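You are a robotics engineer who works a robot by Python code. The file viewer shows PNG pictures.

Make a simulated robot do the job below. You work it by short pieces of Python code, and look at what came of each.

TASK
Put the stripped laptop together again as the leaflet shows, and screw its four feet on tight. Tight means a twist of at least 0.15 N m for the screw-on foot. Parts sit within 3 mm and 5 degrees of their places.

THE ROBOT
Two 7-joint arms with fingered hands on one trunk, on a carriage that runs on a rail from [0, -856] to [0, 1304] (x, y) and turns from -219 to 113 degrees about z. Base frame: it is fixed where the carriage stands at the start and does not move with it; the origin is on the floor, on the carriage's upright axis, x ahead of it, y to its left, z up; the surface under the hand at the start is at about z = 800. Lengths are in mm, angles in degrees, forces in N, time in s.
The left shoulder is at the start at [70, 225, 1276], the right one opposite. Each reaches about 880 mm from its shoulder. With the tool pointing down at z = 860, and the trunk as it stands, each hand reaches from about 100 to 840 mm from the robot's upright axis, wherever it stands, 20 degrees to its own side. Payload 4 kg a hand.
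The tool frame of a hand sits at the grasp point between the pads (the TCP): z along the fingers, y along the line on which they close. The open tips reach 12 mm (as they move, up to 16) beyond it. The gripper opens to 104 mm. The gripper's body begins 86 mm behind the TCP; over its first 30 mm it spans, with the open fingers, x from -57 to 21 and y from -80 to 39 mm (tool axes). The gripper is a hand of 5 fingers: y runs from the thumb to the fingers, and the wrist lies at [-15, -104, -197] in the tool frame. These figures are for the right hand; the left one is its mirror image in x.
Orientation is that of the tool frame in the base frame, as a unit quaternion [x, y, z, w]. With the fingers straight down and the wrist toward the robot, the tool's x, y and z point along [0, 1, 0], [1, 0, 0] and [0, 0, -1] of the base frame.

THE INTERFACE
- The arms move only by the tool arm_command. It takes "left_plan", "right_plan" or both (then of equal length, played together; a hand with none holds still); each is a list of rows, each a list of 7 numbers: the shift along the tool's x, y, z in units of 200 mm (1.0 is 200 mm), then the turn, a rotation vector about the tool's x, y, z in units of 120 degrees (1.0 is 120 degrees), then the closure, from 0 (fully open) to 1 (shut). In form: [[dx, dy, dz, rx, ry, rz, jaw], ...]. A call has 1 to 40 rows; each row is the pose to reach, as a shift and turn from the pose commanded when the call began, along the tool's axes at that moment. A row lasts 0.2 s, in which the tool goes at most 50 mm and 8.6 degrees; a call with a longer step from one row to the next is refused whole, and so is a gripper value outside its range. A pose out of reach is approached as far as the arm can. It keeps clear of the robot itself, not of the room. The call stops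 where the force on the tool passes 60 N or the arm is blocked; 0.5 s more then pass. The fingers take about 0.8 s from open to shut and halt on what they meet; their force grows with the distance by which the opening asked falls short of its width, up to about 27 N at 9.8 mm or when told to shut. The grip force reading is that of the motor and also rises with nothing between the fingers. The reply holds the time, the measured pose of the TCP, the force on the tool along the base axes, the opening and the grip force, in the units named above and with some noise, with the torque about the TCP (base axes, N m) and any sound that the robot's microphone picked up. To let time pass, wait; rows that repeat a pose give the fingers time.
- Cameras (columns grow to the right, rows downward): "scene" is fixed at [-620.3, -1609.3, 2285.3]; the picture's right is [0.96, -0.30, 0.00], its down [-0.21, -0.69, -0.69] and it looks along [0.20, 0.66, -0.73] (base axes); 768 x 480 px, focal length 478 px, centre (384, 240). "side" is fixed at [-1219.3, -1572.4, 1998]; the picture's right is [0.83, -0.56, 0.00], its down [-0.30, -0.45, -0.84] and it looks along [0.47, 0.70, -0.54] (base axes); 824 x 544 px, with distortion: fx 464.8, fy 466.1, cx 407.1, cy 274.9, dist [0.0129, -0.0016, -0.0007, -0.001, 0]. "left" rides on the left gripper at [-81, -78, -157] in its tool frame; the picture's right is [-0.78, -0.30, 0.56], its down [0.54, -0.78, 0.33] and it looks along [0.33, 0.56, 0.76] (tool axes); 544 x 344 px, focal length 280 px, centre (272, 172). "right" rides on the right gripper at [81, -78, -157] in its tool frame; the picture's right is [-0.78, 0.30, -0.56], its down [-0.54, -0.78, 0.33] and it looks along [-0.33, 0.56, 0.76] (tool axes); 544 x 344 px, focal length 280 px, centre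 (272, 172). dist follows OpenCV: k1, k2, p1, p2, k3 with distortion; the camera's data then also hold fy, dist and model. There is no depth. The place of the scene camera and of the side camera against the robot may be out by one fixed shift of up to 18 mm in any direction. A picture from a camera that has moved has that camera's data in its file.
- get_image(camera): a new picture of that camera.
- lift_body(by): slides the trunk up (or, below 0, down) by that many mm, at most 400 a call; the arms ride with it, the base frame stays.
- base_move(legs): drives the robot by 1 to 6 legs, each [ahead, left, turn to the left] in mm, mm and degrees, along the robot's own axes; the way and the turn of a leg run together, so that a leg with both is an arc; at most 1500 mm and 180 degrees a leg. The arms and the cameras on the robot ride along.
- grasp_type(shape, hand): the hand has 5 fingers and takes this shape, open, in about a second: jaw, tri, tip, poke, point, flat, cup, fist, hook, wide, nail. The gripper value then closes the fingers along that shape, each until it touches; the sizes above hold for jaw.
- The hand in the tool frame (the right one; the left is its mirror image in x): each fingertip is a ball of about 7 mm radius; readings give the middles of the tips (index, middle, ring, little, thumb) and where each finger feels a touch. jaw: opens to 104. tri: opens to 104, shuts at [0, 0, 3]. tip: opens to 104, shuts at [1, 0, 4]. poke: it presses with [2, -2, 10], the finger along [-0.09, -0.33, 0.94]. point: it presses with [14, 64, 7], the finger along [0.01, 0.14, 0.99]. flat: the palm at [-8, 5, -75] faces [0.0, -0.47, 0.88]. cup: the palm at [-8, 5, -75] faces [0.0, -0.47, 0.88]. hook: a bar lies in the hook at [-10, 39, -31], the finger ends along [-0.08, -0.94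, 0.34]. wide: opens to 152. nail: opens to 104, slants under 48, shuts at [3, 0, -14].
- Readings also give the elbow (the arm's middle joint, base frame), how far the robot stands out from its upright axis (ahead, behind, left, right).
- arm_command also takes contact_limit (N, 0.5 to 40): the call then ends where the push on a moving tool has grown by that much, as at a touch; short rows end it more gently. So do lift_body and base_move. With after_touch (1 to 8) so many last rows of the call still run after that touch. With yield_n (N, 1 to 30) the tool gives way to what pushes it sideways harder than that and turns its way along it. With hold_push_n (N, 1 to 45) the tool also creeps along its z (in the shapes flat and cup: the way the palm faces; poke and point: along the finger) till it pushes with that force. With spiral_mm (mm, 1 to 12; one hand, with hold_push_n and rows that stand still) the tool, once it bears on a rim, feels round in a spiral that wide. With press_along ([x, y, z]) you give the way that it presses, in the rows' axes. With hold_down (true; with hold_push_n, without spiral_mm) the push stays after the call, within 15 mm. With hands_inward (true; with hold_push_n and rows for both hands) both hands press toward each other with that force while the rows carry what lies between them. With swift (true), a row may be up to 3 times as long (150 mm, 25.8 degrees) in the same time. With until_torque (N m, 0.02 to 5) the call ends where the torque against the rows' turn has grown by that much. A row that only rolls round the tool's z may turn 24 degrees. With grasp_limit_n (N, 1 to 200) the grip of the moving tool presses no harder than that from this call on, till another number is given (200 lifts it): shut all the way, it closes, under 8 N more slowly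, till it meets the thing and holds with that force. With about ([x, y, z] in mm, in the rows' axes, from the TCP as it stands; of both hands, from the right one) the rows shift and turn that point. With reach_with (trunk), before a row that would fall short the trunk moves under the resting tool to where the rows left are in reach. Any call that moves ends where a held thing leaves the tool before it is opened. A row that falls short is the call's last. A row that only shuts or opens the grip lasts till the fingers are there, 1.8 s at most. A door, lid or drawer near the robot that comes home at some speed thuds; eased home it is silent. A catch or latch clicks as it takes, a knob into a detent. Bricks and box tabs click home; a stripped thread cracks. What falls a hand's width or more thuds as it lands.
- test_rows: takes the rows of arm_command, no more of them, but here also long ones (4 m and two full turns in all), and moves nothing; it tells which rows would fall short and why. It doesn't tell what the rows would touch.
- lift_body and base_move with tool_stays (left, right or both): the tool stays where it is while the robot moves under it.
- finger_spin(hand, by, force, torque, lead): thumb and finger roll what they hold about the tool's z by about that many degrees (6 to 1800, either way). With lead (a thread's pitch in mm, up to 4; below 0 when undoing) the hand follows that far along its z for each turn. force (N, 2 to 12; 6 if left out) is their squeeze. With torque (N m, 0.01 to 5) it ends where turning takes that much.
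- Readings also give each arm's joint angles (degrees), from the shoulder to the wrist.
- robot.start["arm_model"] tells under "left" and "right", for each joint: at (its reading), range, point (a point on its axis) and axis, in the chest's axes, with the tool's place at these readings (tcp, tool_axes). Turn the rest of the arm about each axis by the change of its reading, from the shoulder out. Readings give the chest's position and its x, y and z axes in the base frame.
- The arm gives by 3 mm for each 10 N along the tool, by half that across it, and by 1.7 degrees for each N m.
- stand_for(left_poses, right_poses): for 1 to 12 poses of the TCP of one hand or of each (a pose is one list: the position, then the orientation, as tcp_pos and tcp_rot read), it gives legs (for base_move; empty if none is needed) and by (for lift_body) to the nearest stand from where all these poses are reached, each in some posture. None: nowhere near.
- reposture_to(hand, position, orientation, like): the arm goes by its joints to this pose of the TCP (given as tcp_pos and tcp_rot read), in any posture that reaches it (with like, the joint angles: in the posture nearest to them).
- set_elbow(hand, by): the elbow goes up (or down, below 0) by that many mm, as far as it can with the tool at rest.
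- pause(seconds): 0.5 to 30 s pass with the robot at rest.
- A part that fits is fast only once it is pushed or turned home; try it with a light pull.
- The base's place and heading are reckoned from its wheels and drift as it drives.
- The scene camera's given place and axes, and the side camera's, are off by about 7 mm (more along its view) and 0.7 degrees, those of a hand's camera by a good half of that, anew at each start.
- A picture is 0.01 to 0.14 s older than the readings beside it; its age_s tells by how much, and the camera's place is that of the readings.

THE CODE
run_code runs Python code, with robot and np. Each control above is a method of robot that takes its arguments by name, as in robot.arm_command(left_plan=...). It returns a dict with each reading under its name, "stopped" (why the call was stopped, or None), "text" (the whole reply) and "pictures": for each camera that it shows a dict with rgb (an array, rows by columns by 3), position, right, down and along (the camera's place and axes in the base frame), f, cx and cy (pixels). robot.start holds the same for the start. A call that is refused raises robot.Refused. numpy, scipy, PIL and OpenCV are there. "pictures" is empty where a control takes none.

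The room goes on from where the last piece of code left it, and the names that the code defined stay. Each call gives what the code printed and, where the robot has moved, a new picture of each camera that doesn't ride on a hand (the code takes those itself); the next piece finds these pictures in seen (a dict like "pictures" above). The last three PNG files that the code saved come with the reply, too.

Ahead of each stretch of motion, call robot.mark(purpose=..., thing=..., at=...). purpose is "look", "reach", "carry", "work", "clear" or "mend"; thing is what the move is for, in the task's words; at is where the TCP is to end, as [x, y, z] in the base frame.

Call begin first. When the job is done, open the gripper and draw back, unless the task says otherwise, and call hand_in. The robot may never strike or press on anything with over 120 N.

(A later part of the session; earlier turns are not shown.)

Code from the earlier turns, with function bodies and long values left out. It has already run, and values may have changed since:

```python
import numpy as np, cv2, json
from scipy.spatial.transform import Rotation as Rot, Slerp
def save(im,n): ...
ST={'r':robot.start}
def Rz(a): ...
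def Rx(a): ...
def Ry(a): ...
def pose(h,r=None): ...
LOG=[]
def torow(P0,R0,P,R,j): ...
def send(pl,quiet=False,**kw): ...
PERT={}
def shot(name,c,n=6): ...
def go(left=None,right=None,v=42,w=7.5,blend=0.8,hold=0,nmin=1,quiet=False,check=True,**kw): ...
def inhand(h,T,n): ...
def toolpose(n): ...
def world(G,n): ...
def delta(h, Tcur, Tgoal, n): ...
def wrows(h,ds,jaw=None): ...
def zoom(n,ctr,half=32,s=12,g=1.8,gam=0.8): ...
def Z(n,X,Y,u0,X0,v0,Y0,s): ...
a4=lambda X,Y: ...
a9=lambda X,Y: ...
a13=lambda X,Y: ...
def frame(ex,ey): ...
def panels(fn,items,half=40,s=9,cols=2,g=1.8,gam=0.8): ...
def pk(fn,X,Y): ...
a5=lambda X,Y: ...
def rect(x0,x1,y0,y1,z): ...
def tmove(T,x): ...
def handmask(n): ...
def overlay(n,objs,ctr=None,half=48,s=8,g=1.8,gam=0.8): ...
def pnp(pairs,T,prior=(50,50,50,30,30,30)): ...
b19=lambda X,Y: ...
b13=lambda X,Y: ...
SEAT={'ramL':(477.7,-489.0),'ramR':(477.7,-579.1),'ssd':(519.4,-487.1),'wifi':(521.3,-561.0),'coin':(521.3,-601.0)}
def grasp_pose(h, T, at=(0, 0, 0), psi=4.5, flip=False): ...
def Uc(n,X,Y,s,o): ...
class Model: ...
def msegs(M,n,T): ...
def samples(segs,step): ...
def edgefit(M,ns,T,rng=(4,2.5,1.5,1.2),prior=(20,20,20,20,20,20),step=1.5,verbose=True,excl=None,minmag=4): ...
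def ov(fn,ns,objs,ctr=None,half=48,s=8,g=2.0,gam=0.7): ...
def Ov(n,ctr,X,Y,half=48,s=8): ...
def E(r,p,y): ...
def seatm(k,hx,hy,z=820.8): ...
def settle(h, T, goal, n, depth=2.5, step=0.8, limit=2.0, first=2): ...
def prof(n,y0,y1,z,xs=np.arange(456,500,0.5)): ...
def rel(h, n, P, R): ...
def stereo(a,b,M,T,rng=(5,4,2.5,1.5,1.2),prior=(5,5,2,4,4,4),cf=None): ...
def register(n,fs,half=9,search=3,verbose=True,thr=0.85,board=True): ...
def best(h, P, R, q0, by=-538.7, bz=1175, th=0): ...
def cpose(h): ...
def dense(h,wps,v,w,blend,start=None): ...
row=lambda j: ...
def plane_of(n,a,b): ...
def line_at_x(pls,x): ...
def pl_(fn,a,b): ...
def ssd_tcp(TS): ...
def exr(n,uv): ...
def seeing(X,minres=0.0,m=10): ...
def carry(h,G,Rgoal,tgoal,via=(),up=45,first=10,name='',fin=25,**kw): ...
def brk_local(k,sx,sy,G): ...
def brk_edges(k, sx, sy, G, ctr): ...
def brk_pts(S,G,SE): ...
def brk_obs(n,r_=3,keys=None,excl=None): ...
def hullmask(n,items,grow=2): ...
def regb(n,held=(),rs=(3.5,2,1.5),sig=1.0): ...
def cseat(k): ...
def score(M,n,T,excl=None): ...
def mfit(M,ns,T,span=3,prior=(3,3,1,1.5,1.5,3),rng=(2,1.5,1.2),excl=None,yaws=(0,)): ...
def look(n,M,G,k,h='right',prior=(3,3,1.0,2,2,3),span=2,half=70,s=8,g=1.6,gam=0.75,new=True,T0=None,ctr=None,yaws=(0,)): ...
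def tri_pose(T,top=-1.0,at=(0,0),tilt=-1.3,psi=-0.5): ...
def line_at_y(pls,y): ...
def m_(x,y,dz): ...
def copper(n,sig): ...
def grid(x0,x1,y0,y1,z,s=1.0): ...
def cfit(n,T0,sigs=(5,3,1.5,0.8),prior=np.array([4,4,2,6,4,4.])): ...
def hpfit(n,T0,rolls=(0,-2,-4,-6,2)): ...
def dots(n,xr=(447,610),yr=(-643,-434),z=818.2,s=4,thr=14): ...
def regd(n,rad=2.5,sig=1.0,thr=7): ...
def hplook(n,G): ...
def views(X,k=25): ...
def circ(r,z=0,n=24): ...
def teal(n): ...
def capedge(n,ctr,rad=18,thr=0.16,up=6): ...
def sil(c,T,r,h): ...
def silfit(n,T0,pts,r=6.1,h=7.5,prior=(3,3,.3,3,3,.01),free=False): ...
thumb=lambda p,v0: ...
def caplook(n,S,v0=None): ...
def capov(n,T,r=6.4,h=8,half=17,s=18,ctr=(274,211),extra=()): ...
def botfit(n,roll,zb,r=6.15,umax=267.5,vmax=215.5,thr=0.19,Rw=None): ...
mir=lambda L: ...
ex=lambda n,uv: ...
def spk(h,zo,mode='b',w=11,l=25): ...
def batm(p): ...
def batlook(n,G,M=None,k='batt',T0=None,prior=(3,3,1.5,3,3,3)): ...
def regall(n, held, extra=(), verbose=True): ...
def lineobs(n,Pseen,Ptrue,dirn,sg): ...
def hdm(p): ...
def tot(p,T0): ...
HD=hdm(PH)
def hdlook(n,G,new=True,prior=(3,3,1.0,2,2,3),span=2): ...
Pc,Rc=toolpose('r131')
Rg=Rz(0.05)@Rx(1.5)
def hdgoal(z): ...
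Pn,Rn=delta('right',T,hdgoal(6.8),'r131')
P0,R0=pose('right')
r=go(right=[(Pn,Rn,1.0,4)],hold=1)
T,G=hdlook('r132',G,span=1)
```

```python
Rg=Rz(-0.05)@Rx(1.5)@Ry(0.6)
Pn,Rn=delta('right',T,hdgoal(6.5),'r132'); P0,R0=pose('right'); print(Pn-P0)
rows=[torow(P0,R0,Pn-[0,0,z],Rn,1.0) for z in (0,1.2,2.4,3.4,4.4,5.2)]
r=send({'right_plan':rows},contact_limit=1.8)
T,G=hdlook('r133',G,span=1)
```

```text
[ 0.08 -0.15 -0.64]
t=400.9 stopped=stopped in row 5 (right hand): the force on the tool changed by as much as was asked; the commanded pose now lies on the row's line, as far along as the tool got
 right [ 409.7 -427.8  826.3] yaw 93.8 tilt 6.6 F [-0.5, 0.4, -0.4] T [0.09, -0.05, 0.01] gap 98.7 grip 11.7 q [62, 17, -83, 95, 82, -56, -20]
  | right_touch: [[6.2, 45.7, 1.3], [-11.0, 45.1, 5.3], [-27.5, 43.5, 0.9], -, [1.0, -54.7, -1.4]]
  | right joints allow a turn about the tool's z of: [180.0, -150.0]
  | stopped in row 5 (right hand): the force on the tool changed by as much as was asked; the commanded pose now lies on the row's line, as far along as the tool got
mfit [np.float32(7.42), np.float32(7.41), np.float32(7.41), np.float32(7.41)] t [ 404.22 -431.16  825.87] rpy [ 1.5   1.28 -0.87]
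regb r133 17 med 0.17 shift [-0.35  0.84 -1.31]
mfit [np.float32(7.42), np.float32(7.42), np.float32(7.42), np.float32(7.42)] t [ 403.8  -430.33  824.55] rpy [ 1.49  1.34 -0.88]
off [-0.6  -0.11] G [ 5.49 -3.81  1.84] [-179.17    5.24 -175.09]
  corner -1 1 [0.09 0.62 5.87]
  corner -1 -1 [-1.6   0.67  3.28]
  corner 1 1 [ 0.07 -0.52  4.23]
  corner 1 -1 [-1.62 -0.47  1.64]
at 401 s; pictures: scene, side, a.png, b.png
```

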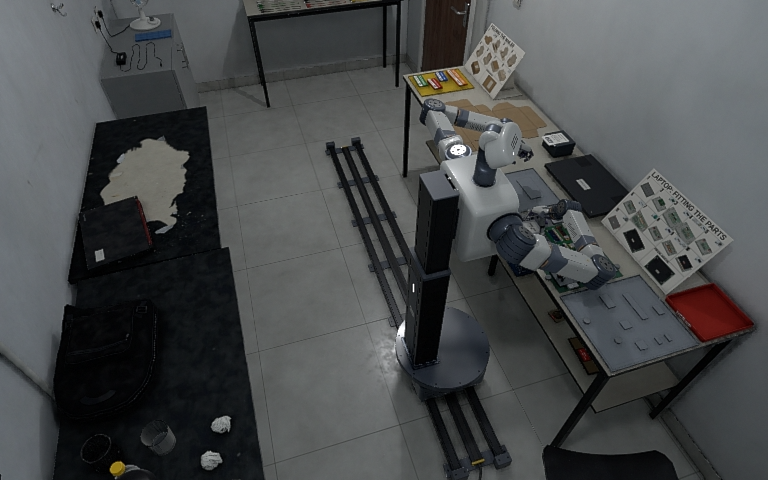

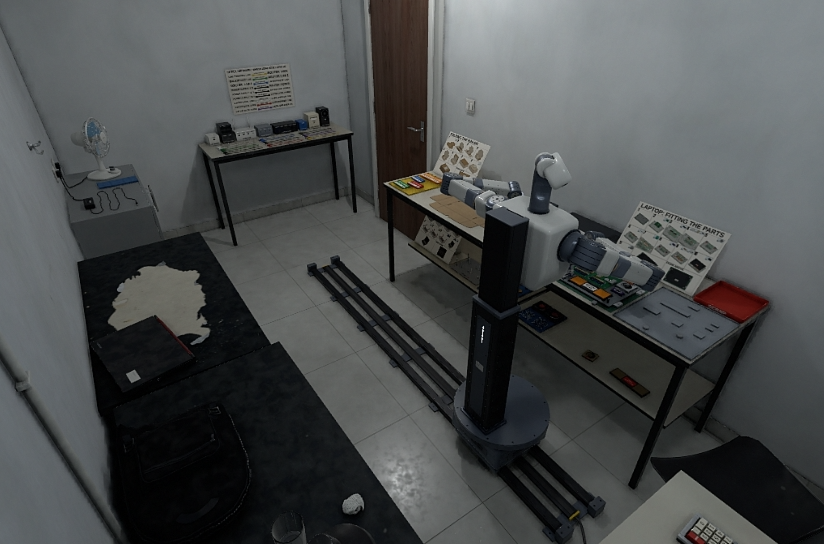

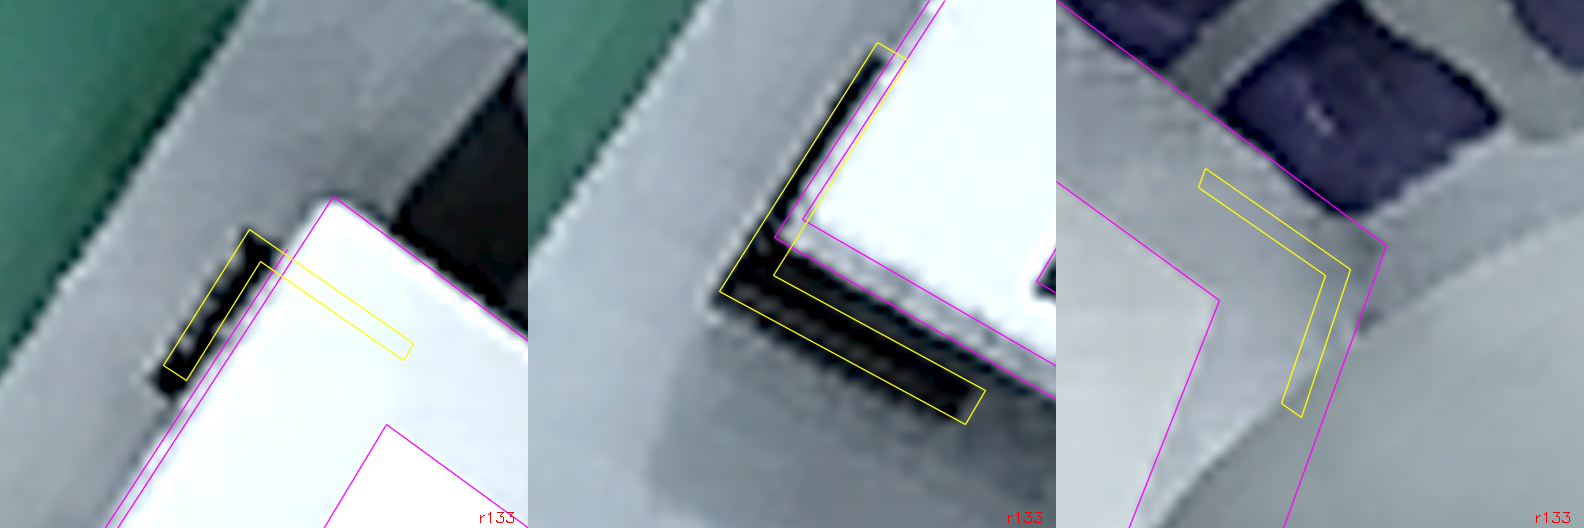

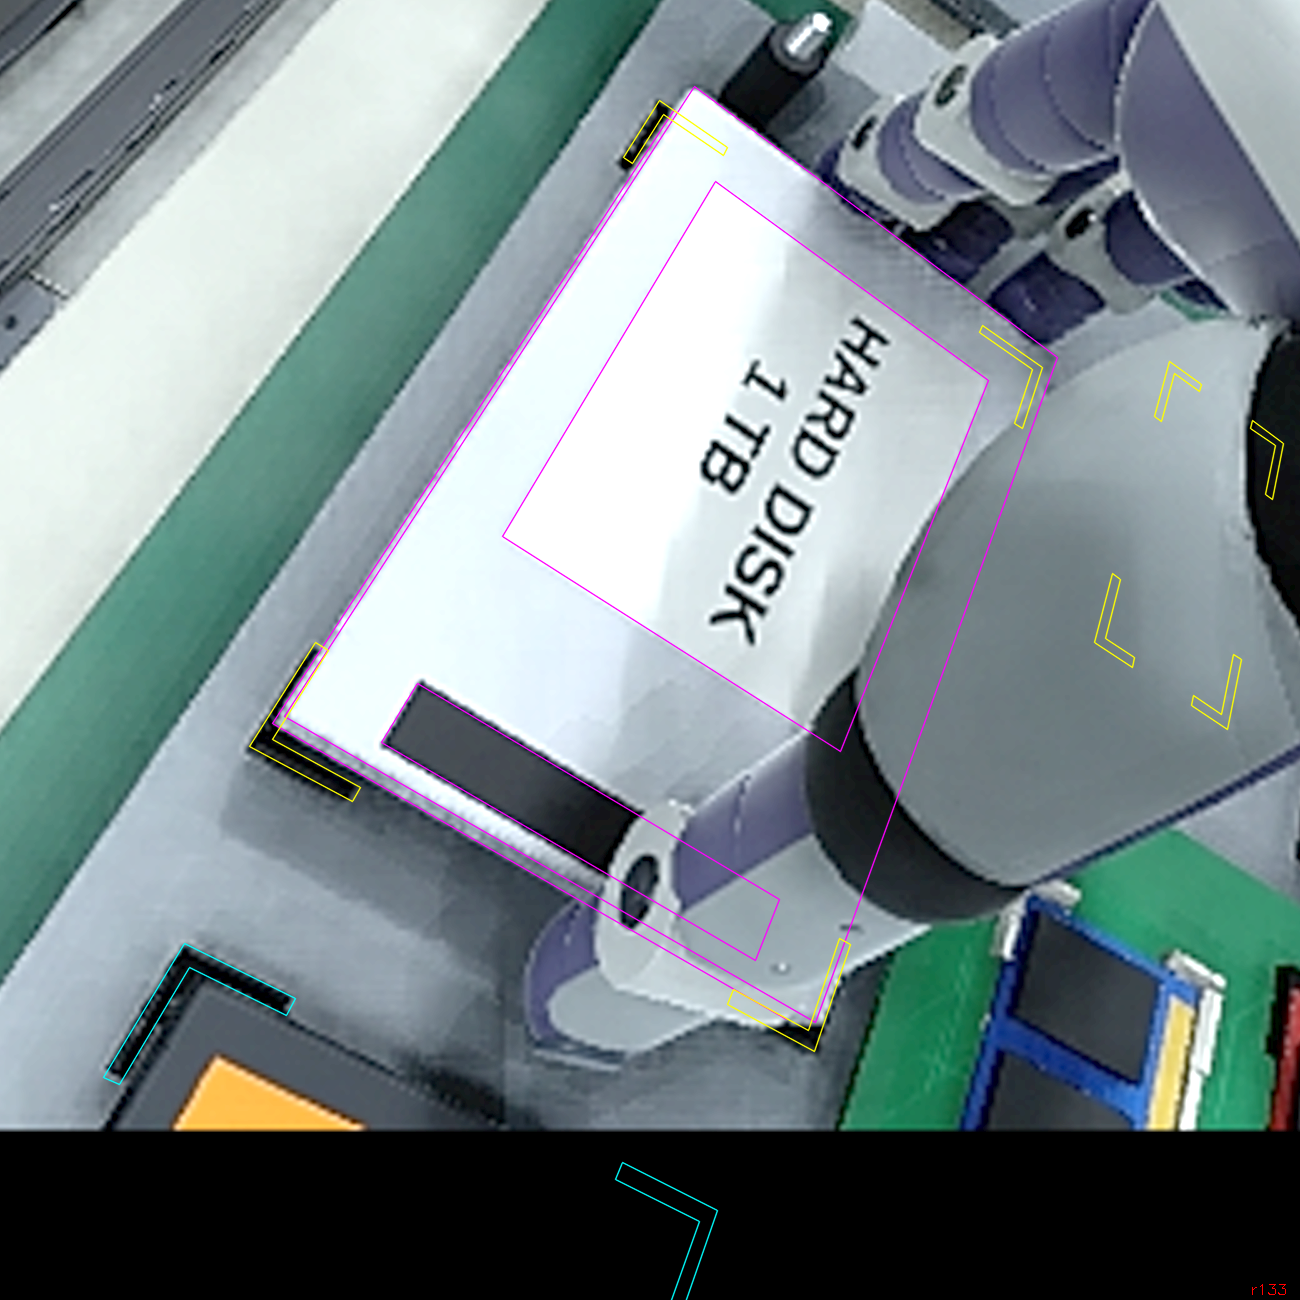

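```python
Rg=Rz(-0.05)@Rx(1.7)@Ry(0.8)
Pn,Rn=delta('right',T,hdgoal(3.9),'r133'); P0,R0=pose('right'); print(Pn-P0)
r=send({'right_plan':[torow(P0,R0,Pn,Rn,1.0)]*2})
T,G=hdlook('r134',G,span=1)
```

```text
[ 0.63 -0.03  0.21]
t=401.4 stopped=None
 right [ 410.  -428.   826.2] yaw 94.6 tilt 6.6 F [0.1, -0.5, -0.1] T [0.06, -0.01, 0.03] gap 98.8 grip 11.9 q [62, 16, -83, 95, 82, -56, -21]
  | right_touch: [[6.4, 45.8, 1.5], [-10.9, 45.1, 4.8], [-27.4, 43.1, 0.3], -, [1.6, -55.2, -0.7]]
  | right joints allow a turn about the tool's z of: [180.0, -150.0]
mfit [np.float32(7.52), np.float32(7.52), np.float32(7.52), np.float32(7.52)] t [ 405.09 -431.74  825.27] rpy [ 1.55  0.74 -0.08]
regb r134 16 med 0.18 shift [-0.95  1.13 -0.1 ]
mfit [np.float32(7.52), np.float32(7.52), np.float32(7.52), np.float32(7.52)] t [ 404.11 -430.59  825.18] rpy [ 1.56  0.73 -0.12]
off [-0.29 -0.36] G [ 5.45 -3.75  1.83] [-179.22    5.81 -175.14]
  corner -1 1 [-0.21 -0.09  6.19]
  corner -1 -1 [-0.54 -0.05  3.47]
  corner 1 1 [-0.22 -0.29  5.3 ]
  corner 1 -1 [-0.55 -0.25  2.57]
at 401 s; pictures: scene, side, a.png, b.png
```

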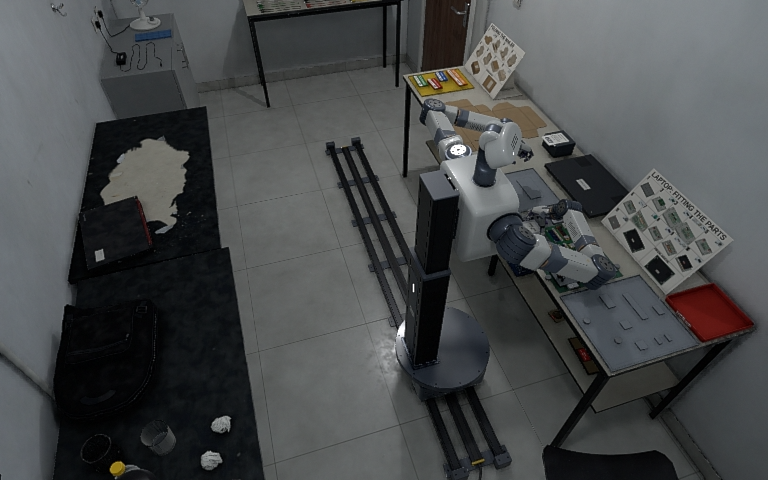

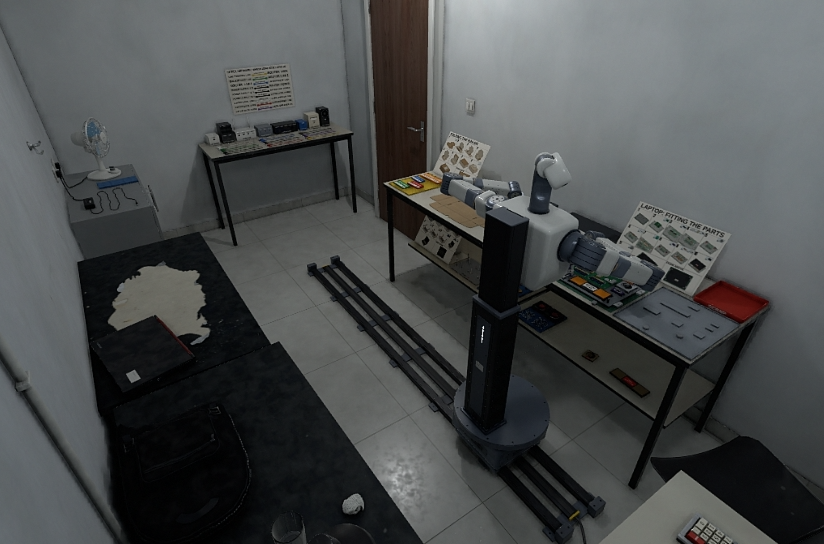

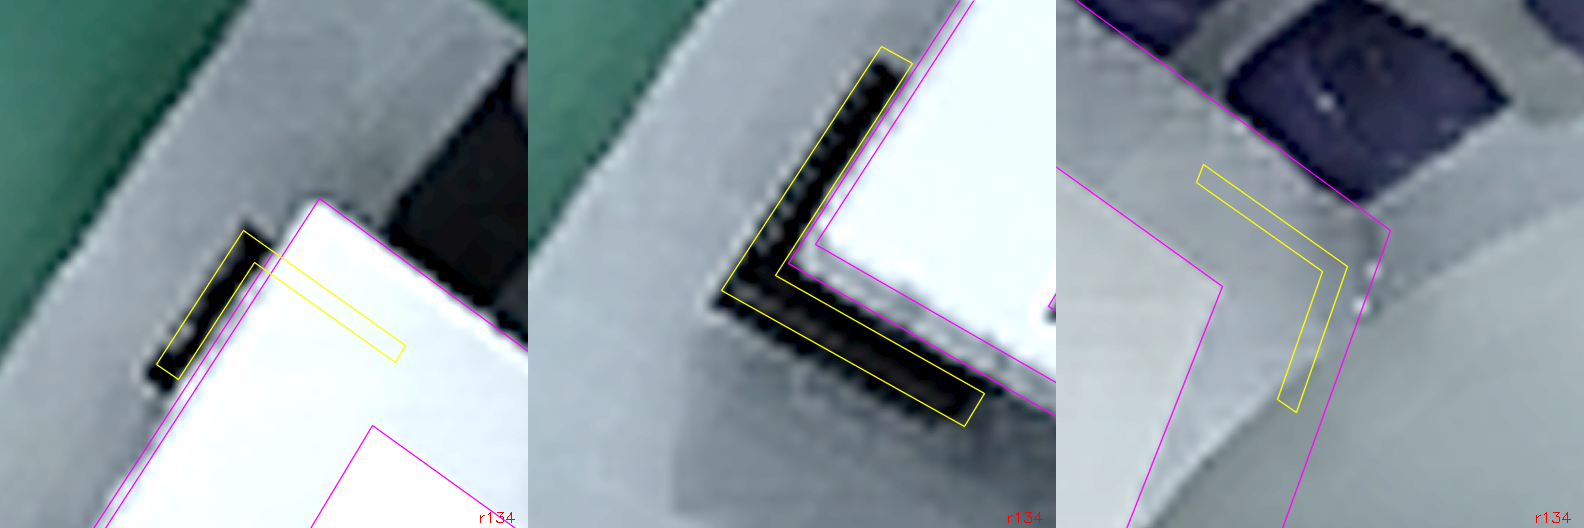

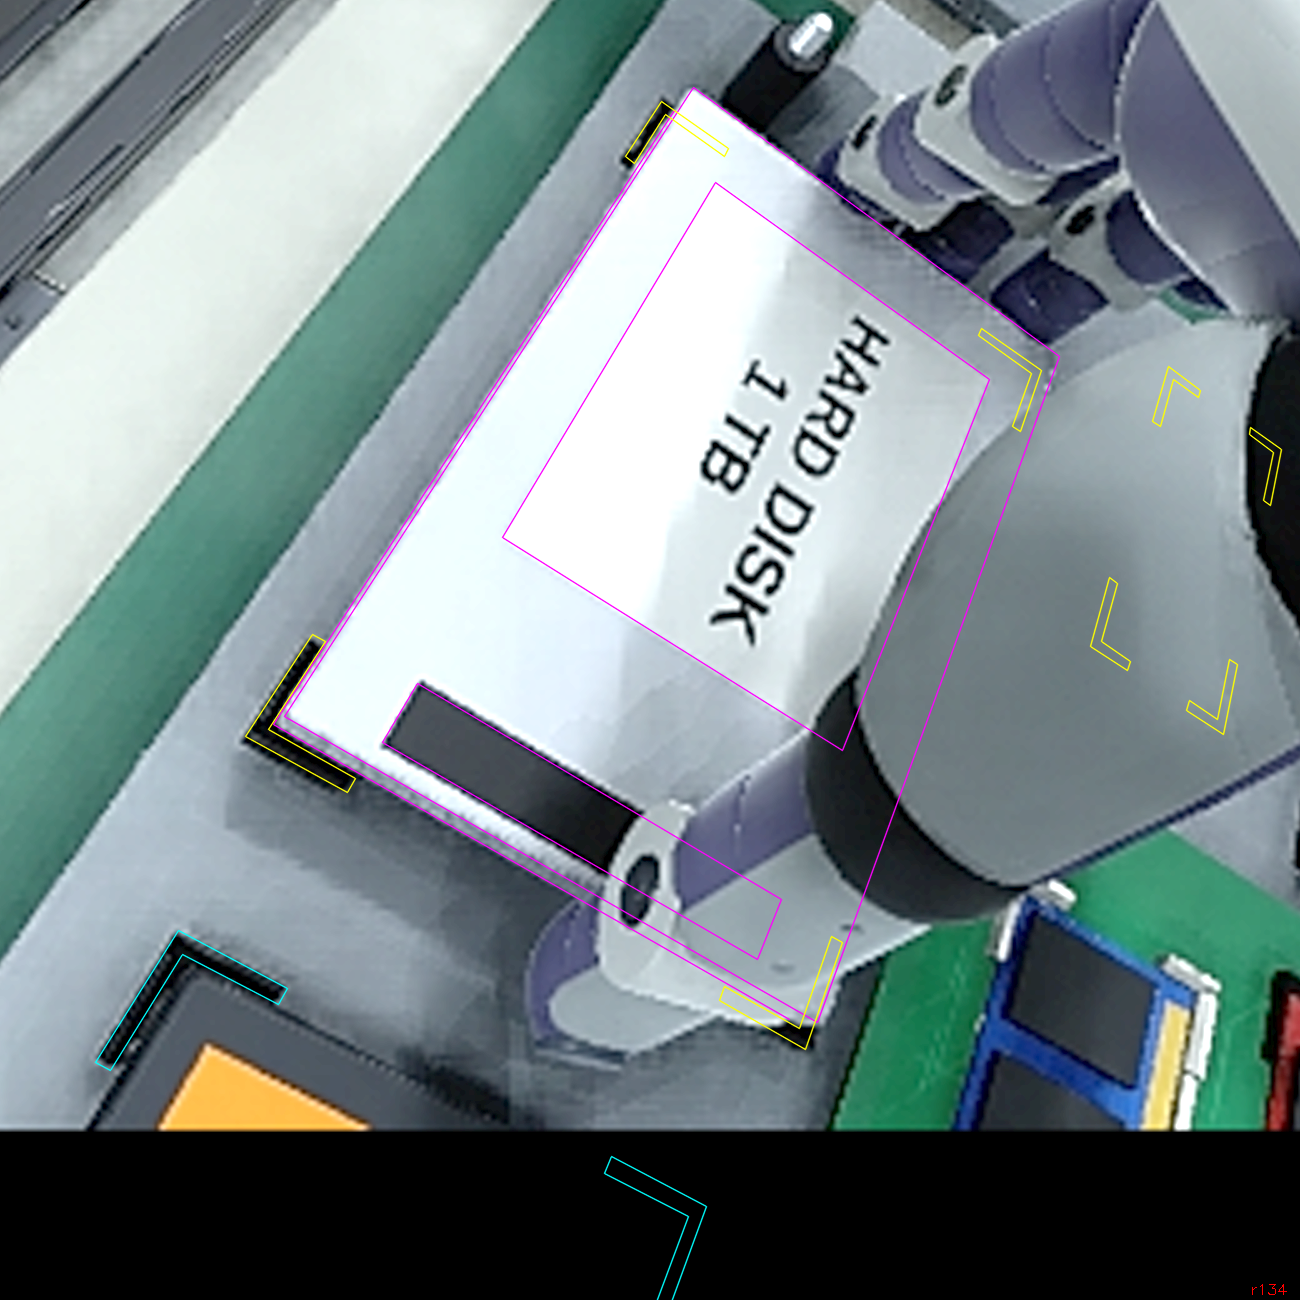

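```python
Rg=Rz(0.0)@Rx(2.7)@Ry(0.6)
g=hdgoal(3.2); 
Pn,Rn=delta('right',T,g,'r134'); P0,R0=pose('right'); print(Pn-P0)
r=send({'right_plan':[torow(P0,R0,Pn,Rn,1.0)]*2})
T,G=hdlook('r135',G,span=1)
```

```text
[ 0.35  0.02 -1.09]
t=402.1 stopped=None
 right [ 410.2 -427.2  824.8] yaw 94.7 tilt 6.5 F [-0.2, -0.1, 0.1] T [-0.01, -0.03, -0.03] gap 98.6 grip 12.0 q [62, 17, -83, 95, 82, -55, -22]
  | right_touch: [[6.5, 46.0, 2.5], [-10.0, 44.8, 3.0], [-26.3, 42.8, 0.0], -, [0.0, -54.5, -1.0]]
  | right joints allow a turn about the tool's z of: [180.0, -150.0]
mfit [np.float32(7.62), np.float32(7.62), np.float32(7.62), np.float32(7.62)] t [ 405.74 -431.59  824.78] rpy [2.66 0.27 0.46]
regb r135 21 med 0.21 shift [-0.48  0.38 -0.88]
mfit [np.float32(7.63), np.float32(7.62), np.float32(7.62), np.float32(7.62)] t [ 405.21 -431.19  823.83] rpy [2.69 0.29 0.47]
off [ 0.8  -0.97] G [ 5.09 -3.92  1.98] [-179.16    5.86 -175.71]
  corner -1 1 [ 0.41 -0.95  5.56]
  corner -1 -1 [ 1.12 -0.83  0.86]
  corner 1 1 [ 0.41 -0.44  5.21]
  corner 1 -1 [ 1.11 -0.33  0.51]
at 402 s; pictures: scene, side, a.png, b.png
```

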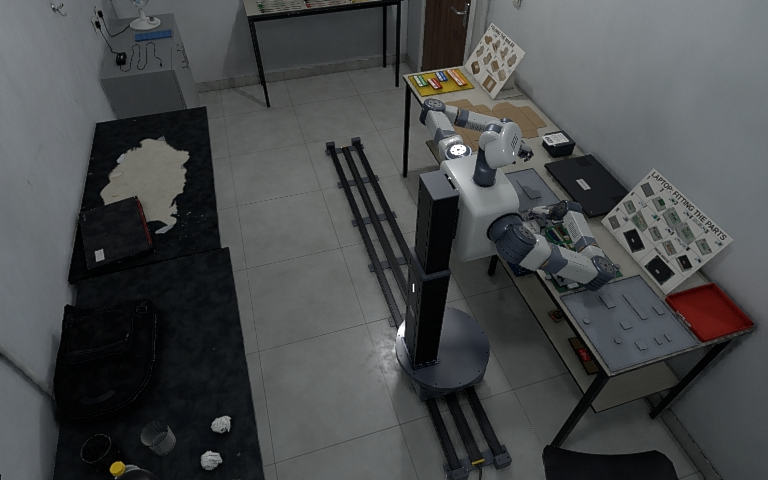

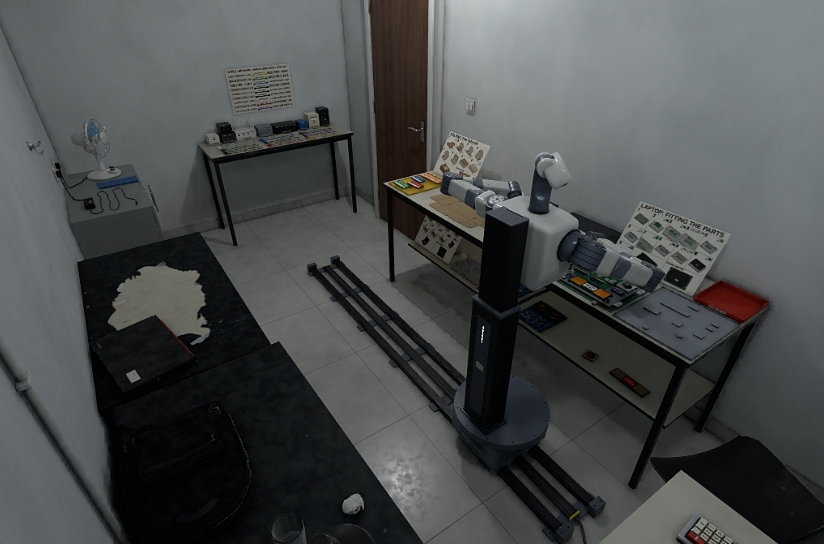

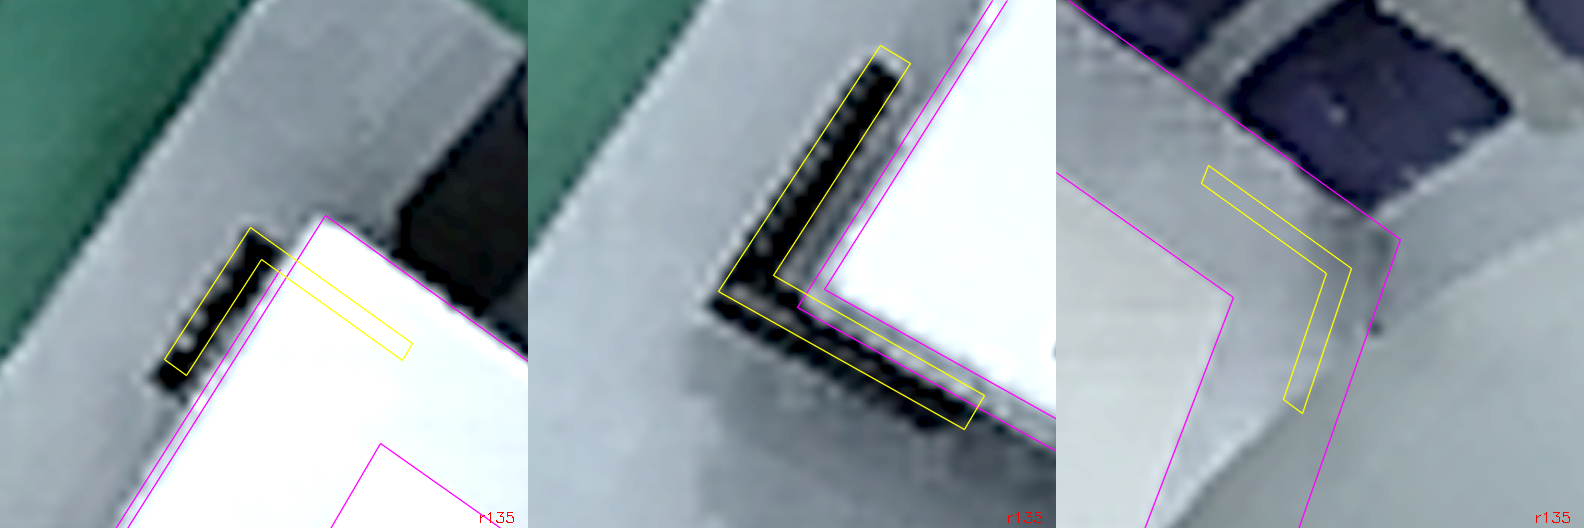

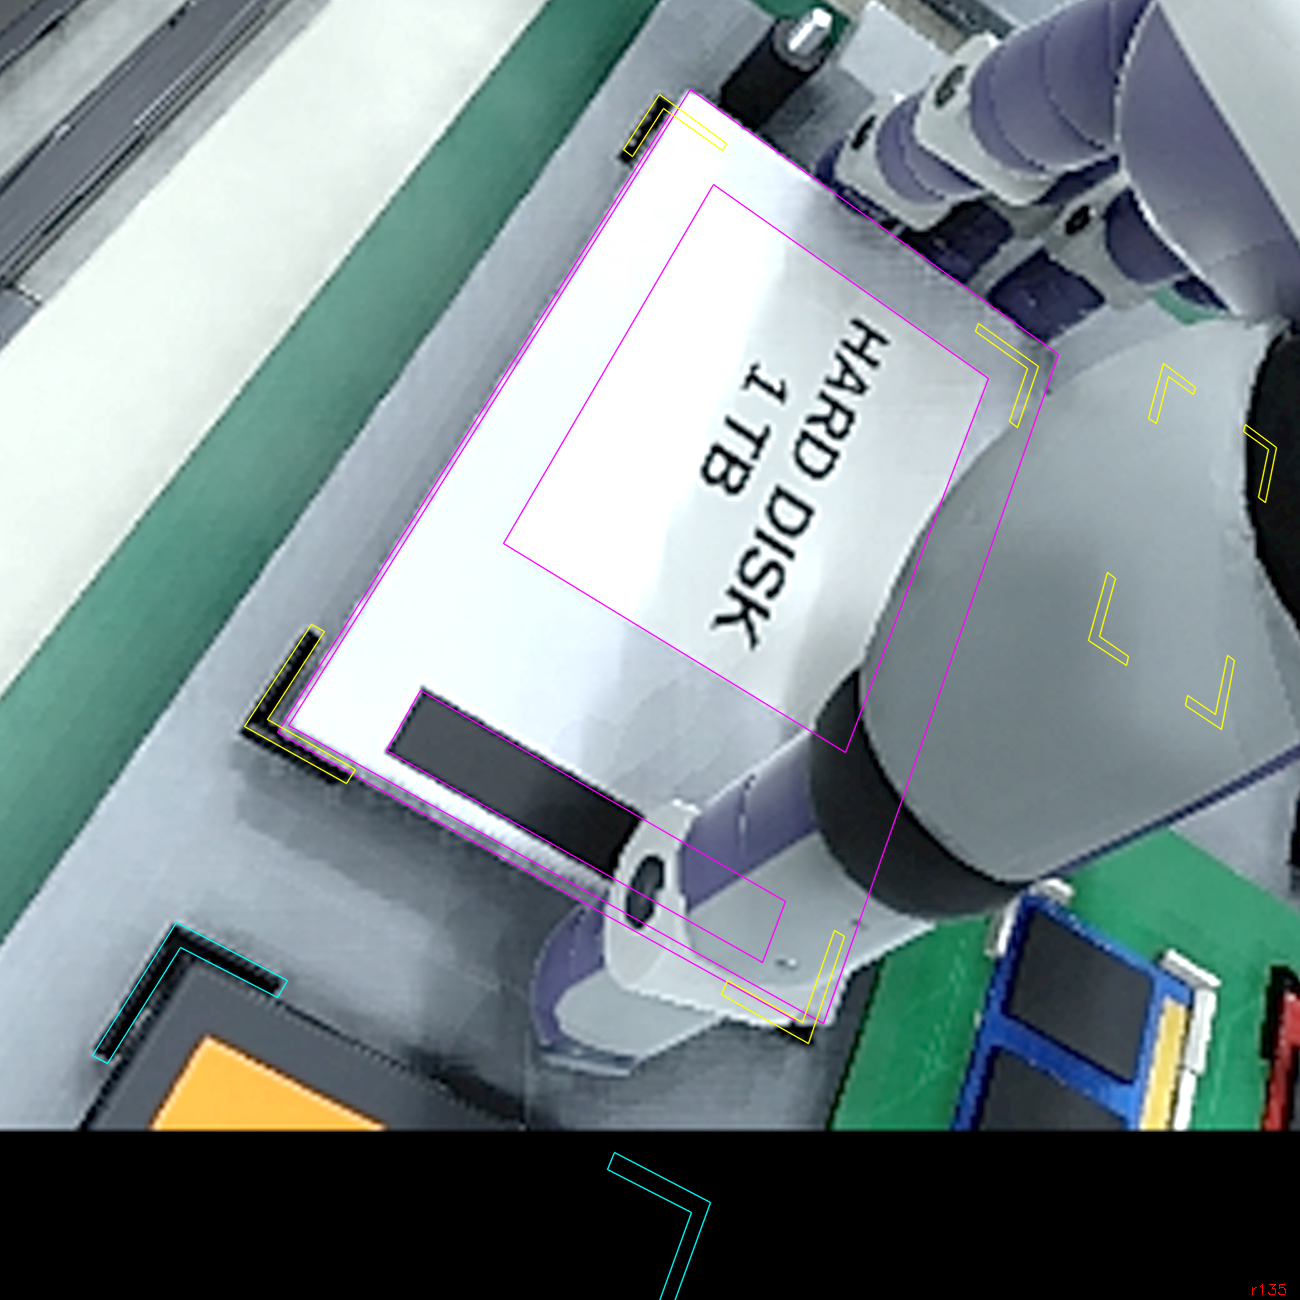

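```python
X=np.r_[np.array(SEAT['drive'])+[-30,-48],817]
panels('a',[('r134',X),('r135',X)],half=22,s=20,g=2.0,gam=0.6)
```

```text
at 402 s; pictures: a.png
```

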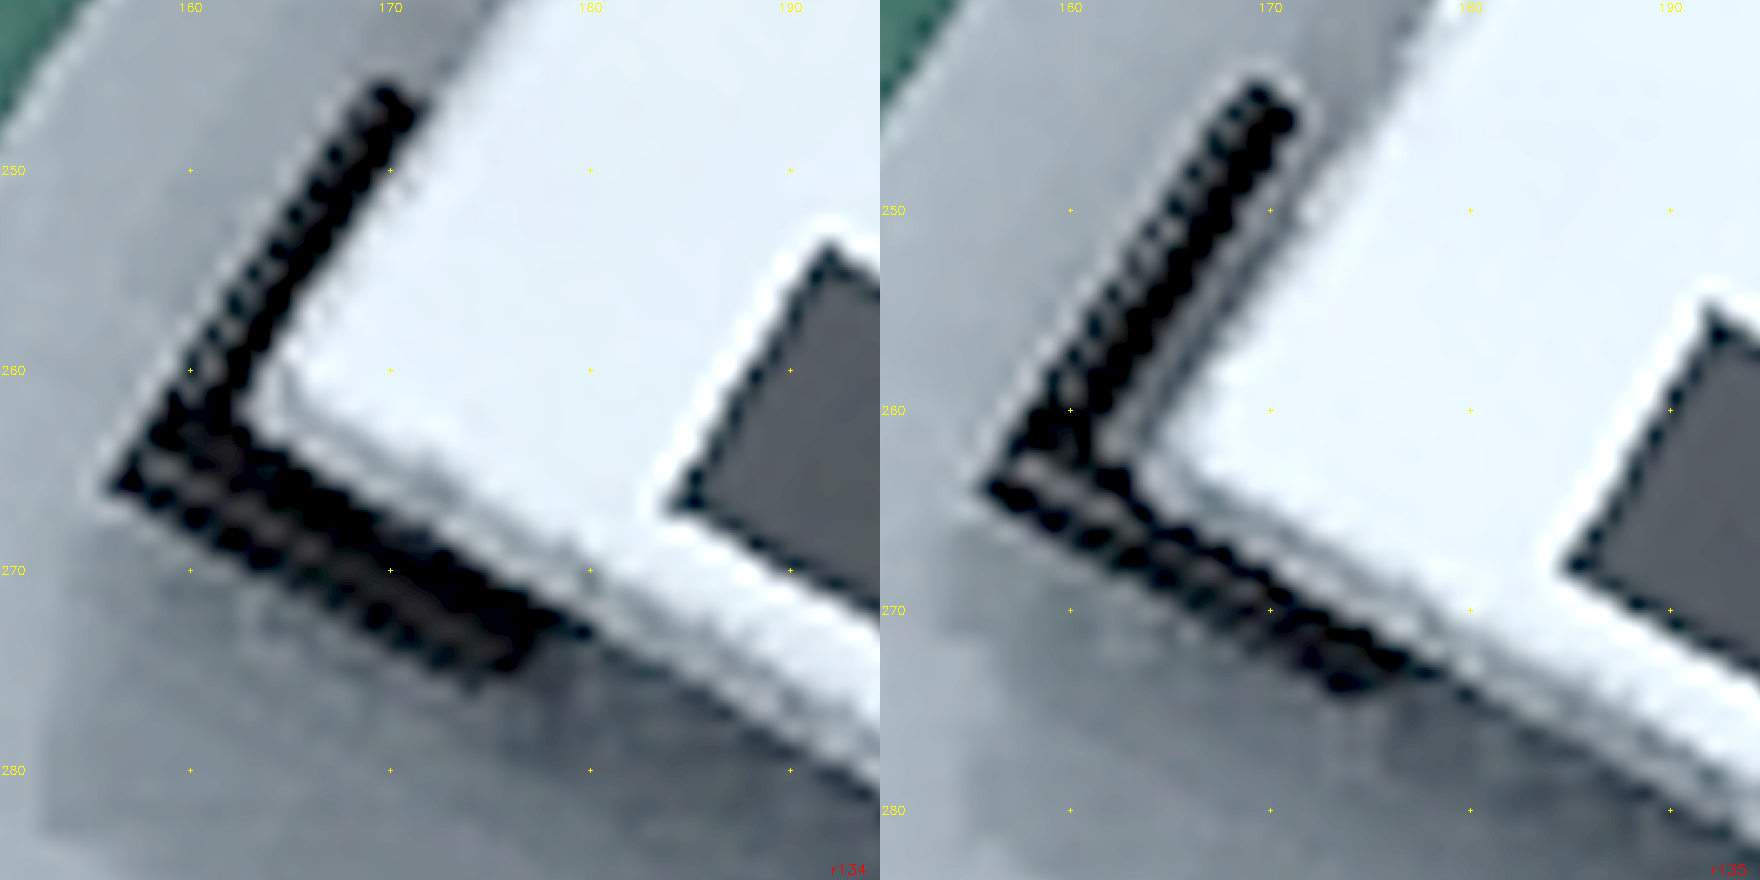

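```python
P0,R0=pose('right')
robot.mark(purpose='clear',thing='hard disk',at=(P0+[0,0,22]).tolist())
r=send(wrows('right',[(0,0,0),(0,0,0.3),(0,0,0.6),(0,0,3),(0,0,10),(0,0,22)],jaw=[0.26]*6))
n='r136'; shot(n,'right',6)
T0=(Rz(0.05),np.r_[SEAT['drive'],820.8])
regb(n,[(HD,T0)]); T=mfit(HD,[n],T0,span=2,prior=(3,3,2,3,3,3)); print('off',T[1][:2]-SEAT['drive'])
Sm,St=cseat('drive'); ob=[(msegs(HD,n,T),T),(msegs(Sm,n,St),St)]
save(overlay(n,ob,T[1],105,6,2.0,0.7),'b.png')
panels('a',[(n,np.r_[np.array(SEAT['drive'])+[sx*33,sy*48],818]) for sx,sy in ((-1,1),(-1,-1),(1,1),(1,-1))],half=18,s=14,g=2.0,gam=0.6)
```

```text
t=404.7 stopped=None
 right [ 410.3 -427.3  848.6] yaw 94.7 tilt 6.5 F [-1.2, 0.2, 0.2] T [0.01, 0.0, 0.04] gap 109.2 grip 0.1 q [63, 17, -82, 97, 83, -57, -20]
  | right joints allow a turn about the tool's z of: [180.0, -150.0]
regb r136 15 med 0.12 shift [-1.2   0.72 -0.67]
mfit [np.float32(8.04), np.float32(8.04), np.float32(8.04), np.float32(7.05)] t [ 405.36 -431.53  820.85] rpy [-1.33 -0.49  0.27]
off [ 0.96 -1.3 ]
at 405 s; pictures: scene, side, b.png, a.png
```

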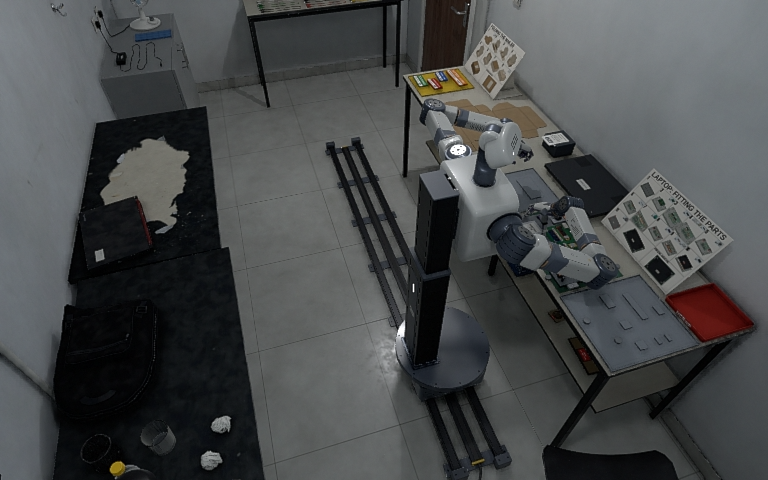

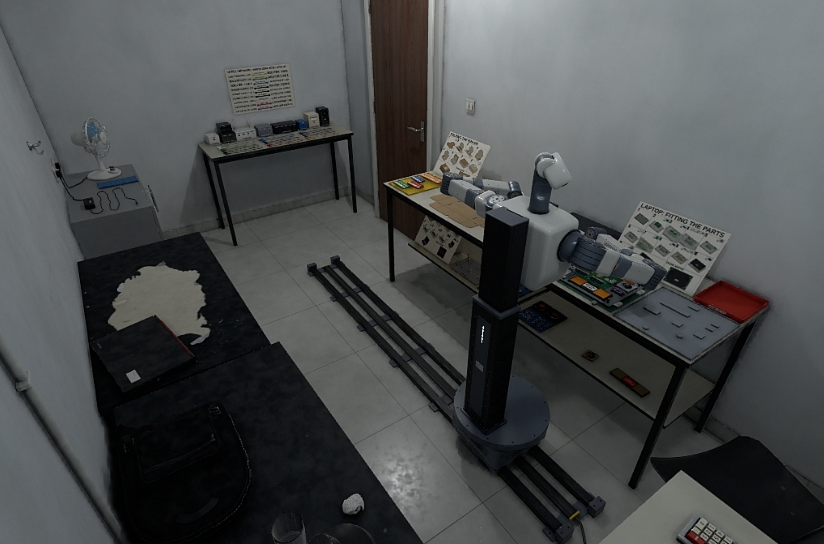

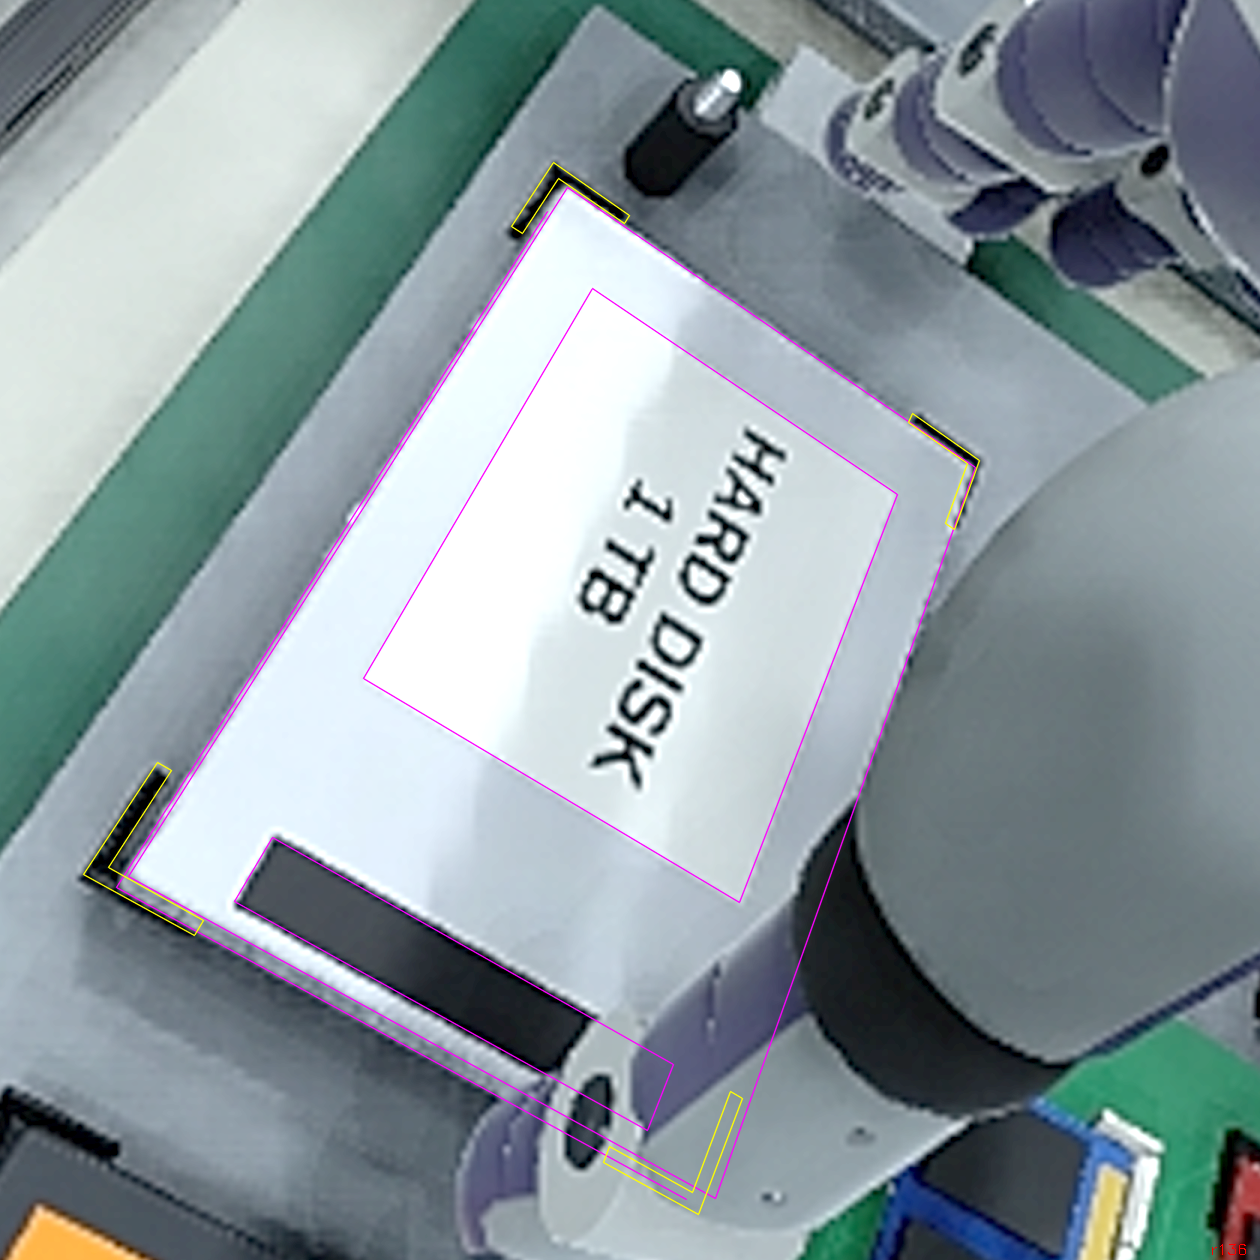

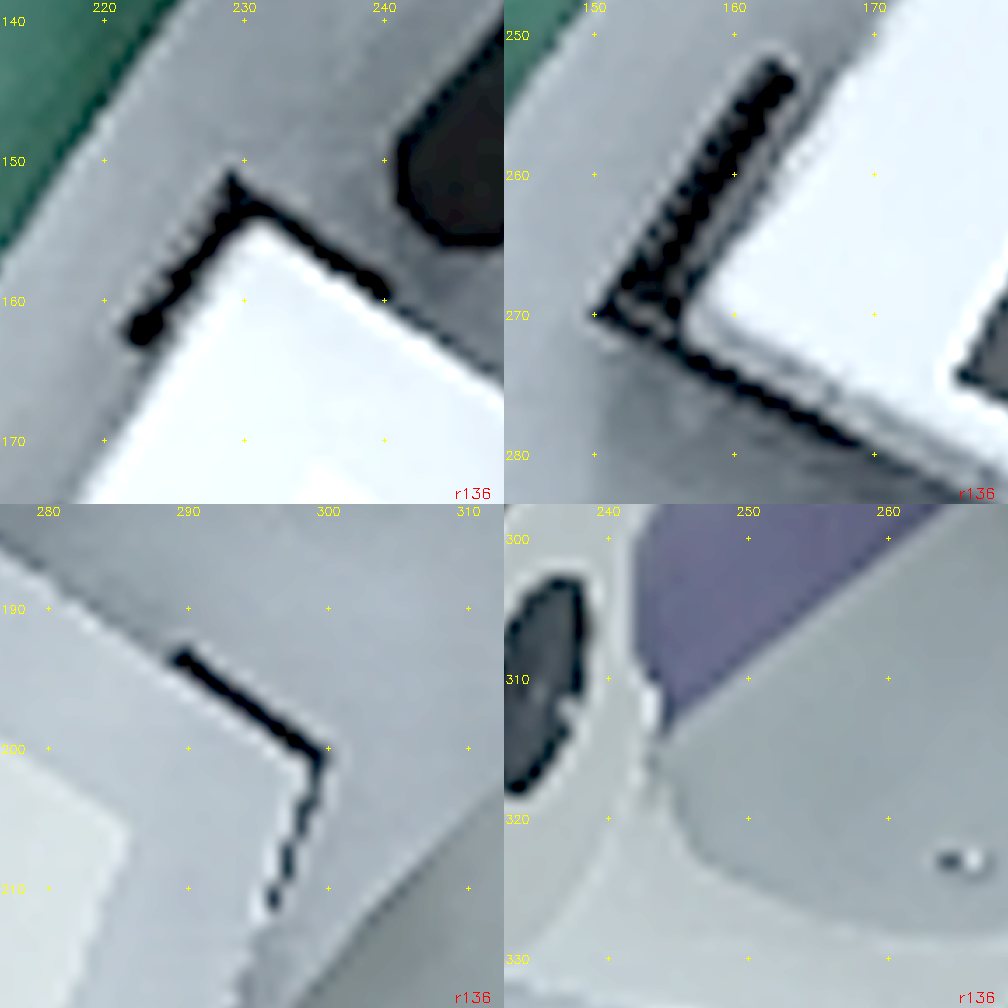

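```python
Pc,Rc=toolpose('r136'); P0,R0=pose('right'); print(Pc-P0)
print(ST['r']['right_fingertips'])
for t in ST['r']['right_fingertips']: print((Pc+Rc@np.array(t)).round(1))
Pc5,Rc5=toolpose('r135'); L=[l for l in LOG if abs(l['clock']-402.1)<0.06][0]
for t in L['right_fingertips']: print('before',(Pc5+Rc5@np.array(t)).round(1))
print(Pc5,Pc)
for sx,sy in ((-1,1),(-1,-1),(1,1),(1,-1)): print(T[0]@[sx*35,sy*50,0]+T[1])
```

```text
[-0.55  0.44 -0.73]
[[6.2, 59.4, 3.2], [-11.4, 63.3, 2.3], [-28.4, 62.6, -2.7], [-43.3, 61.1, -22.1], [0.2, -64.2, -0.6]]
[ 398.4 -368.1  847.7]
[ 415.6 -362.8  846.9]
[ 433.1 -362.2  850.1]
[ 450.  -363.   867.8]
[ 414.9 -490.8  845.9]
before [ 399.  -374.9  823.6]
before [ 416.1 -376.8  822.3]
before [ 433.8 -375.5  824.3]
before [ 449.9 -365.5  844.1]
before [ 414.6 -487.4  822.1]
[ 410.14 -426.91  825.42] [ 409.75 -426.86  847.87]
[ 370.14 -381.71  819.4 ]
[ 370.59 -481.68  821.71]
[ 440.13 -381.38  819.99]
[ 440.59 -481.35  822.3 ]
at 405 s; pictures: none, as the robot has not moved
```

```python
P0,R0=pose('right')
robot.mark(purpose='mend',thing='hard disk',at=(P0+[-1,4,-23]).tolist())
r=go(right=[(P0+[1.2,-0.3,-23],R0,0.26,10)],contact_limit=2.5)
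if r['stopped'] is None:
    r=send(wrows('right',[(-0.42*k,k,0) for k in (1,2,2.8,3.6,4.4,5.2)]),contact_limit=1.6)
print(r.get('right_touch'))
n='r137'; shot(n,'right',6)
T0=(Rz(0.05),np.r_[SEAT['drive'],820.8])
regb(n,[(HD,T0)]); T=mfit(HD,[n],T0,span=2,prior=(3,3,2,3,3,3)); print('off',T[1][:2]-SEAT['drive'])
panels('a',[(n,np.r_[np.array(SEAT['drive'])+[sx*33,sy*48],818]) for sx,sy in ((-1,1),(-1,-1),(1,1),(1,-1))],half=18,s=14,g=2.0,gam=0.6)
```

```text
t=406.2 stopped=None
 right [ 411.5 -427.4  823.6] yaw 94.7 tilt 6.5 F [-1.1, -0.7, -1.1] T [-0.01, 0.01, 0.03] gap 109.2 grip 0.1 q [61, 17, -82, 95, 82, -55, -23]
  | right joints allow a turn about the tool's z of: [180.0, -150.0]
t=407.7 stopped=None
 right [ 409.2 -422.7  823.4] yaw 94.7 tilt 6.5 F [0.7, -1.5, 0.7] T [0.0, -0.02, 0.03] gap 109.3 grip 0.1 q [61, 16, -83, 95, 82, -55, -22]
  | right_touch: [-, -, -, -, [-1.0, -57.8, 0.8]]
  | right joints allow a turn about the tool's z of: [180.0, -150.0]
[None, None, None, None, [-1.0, -57.8, 0.8]]
regb r137 18 med 0.16 shift [ 0.2   1.43 -0.83]
mfit [np.float32(7.69), np.float32(7.69), np.float32(7.69), np.float32(6.86)] t [ 404.76 -429.52  818.94] rpy [ 0.91 -0.49 -0.09]
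off [0.36 0.71]
at 408 s; pictures: scene, side, a.png
```

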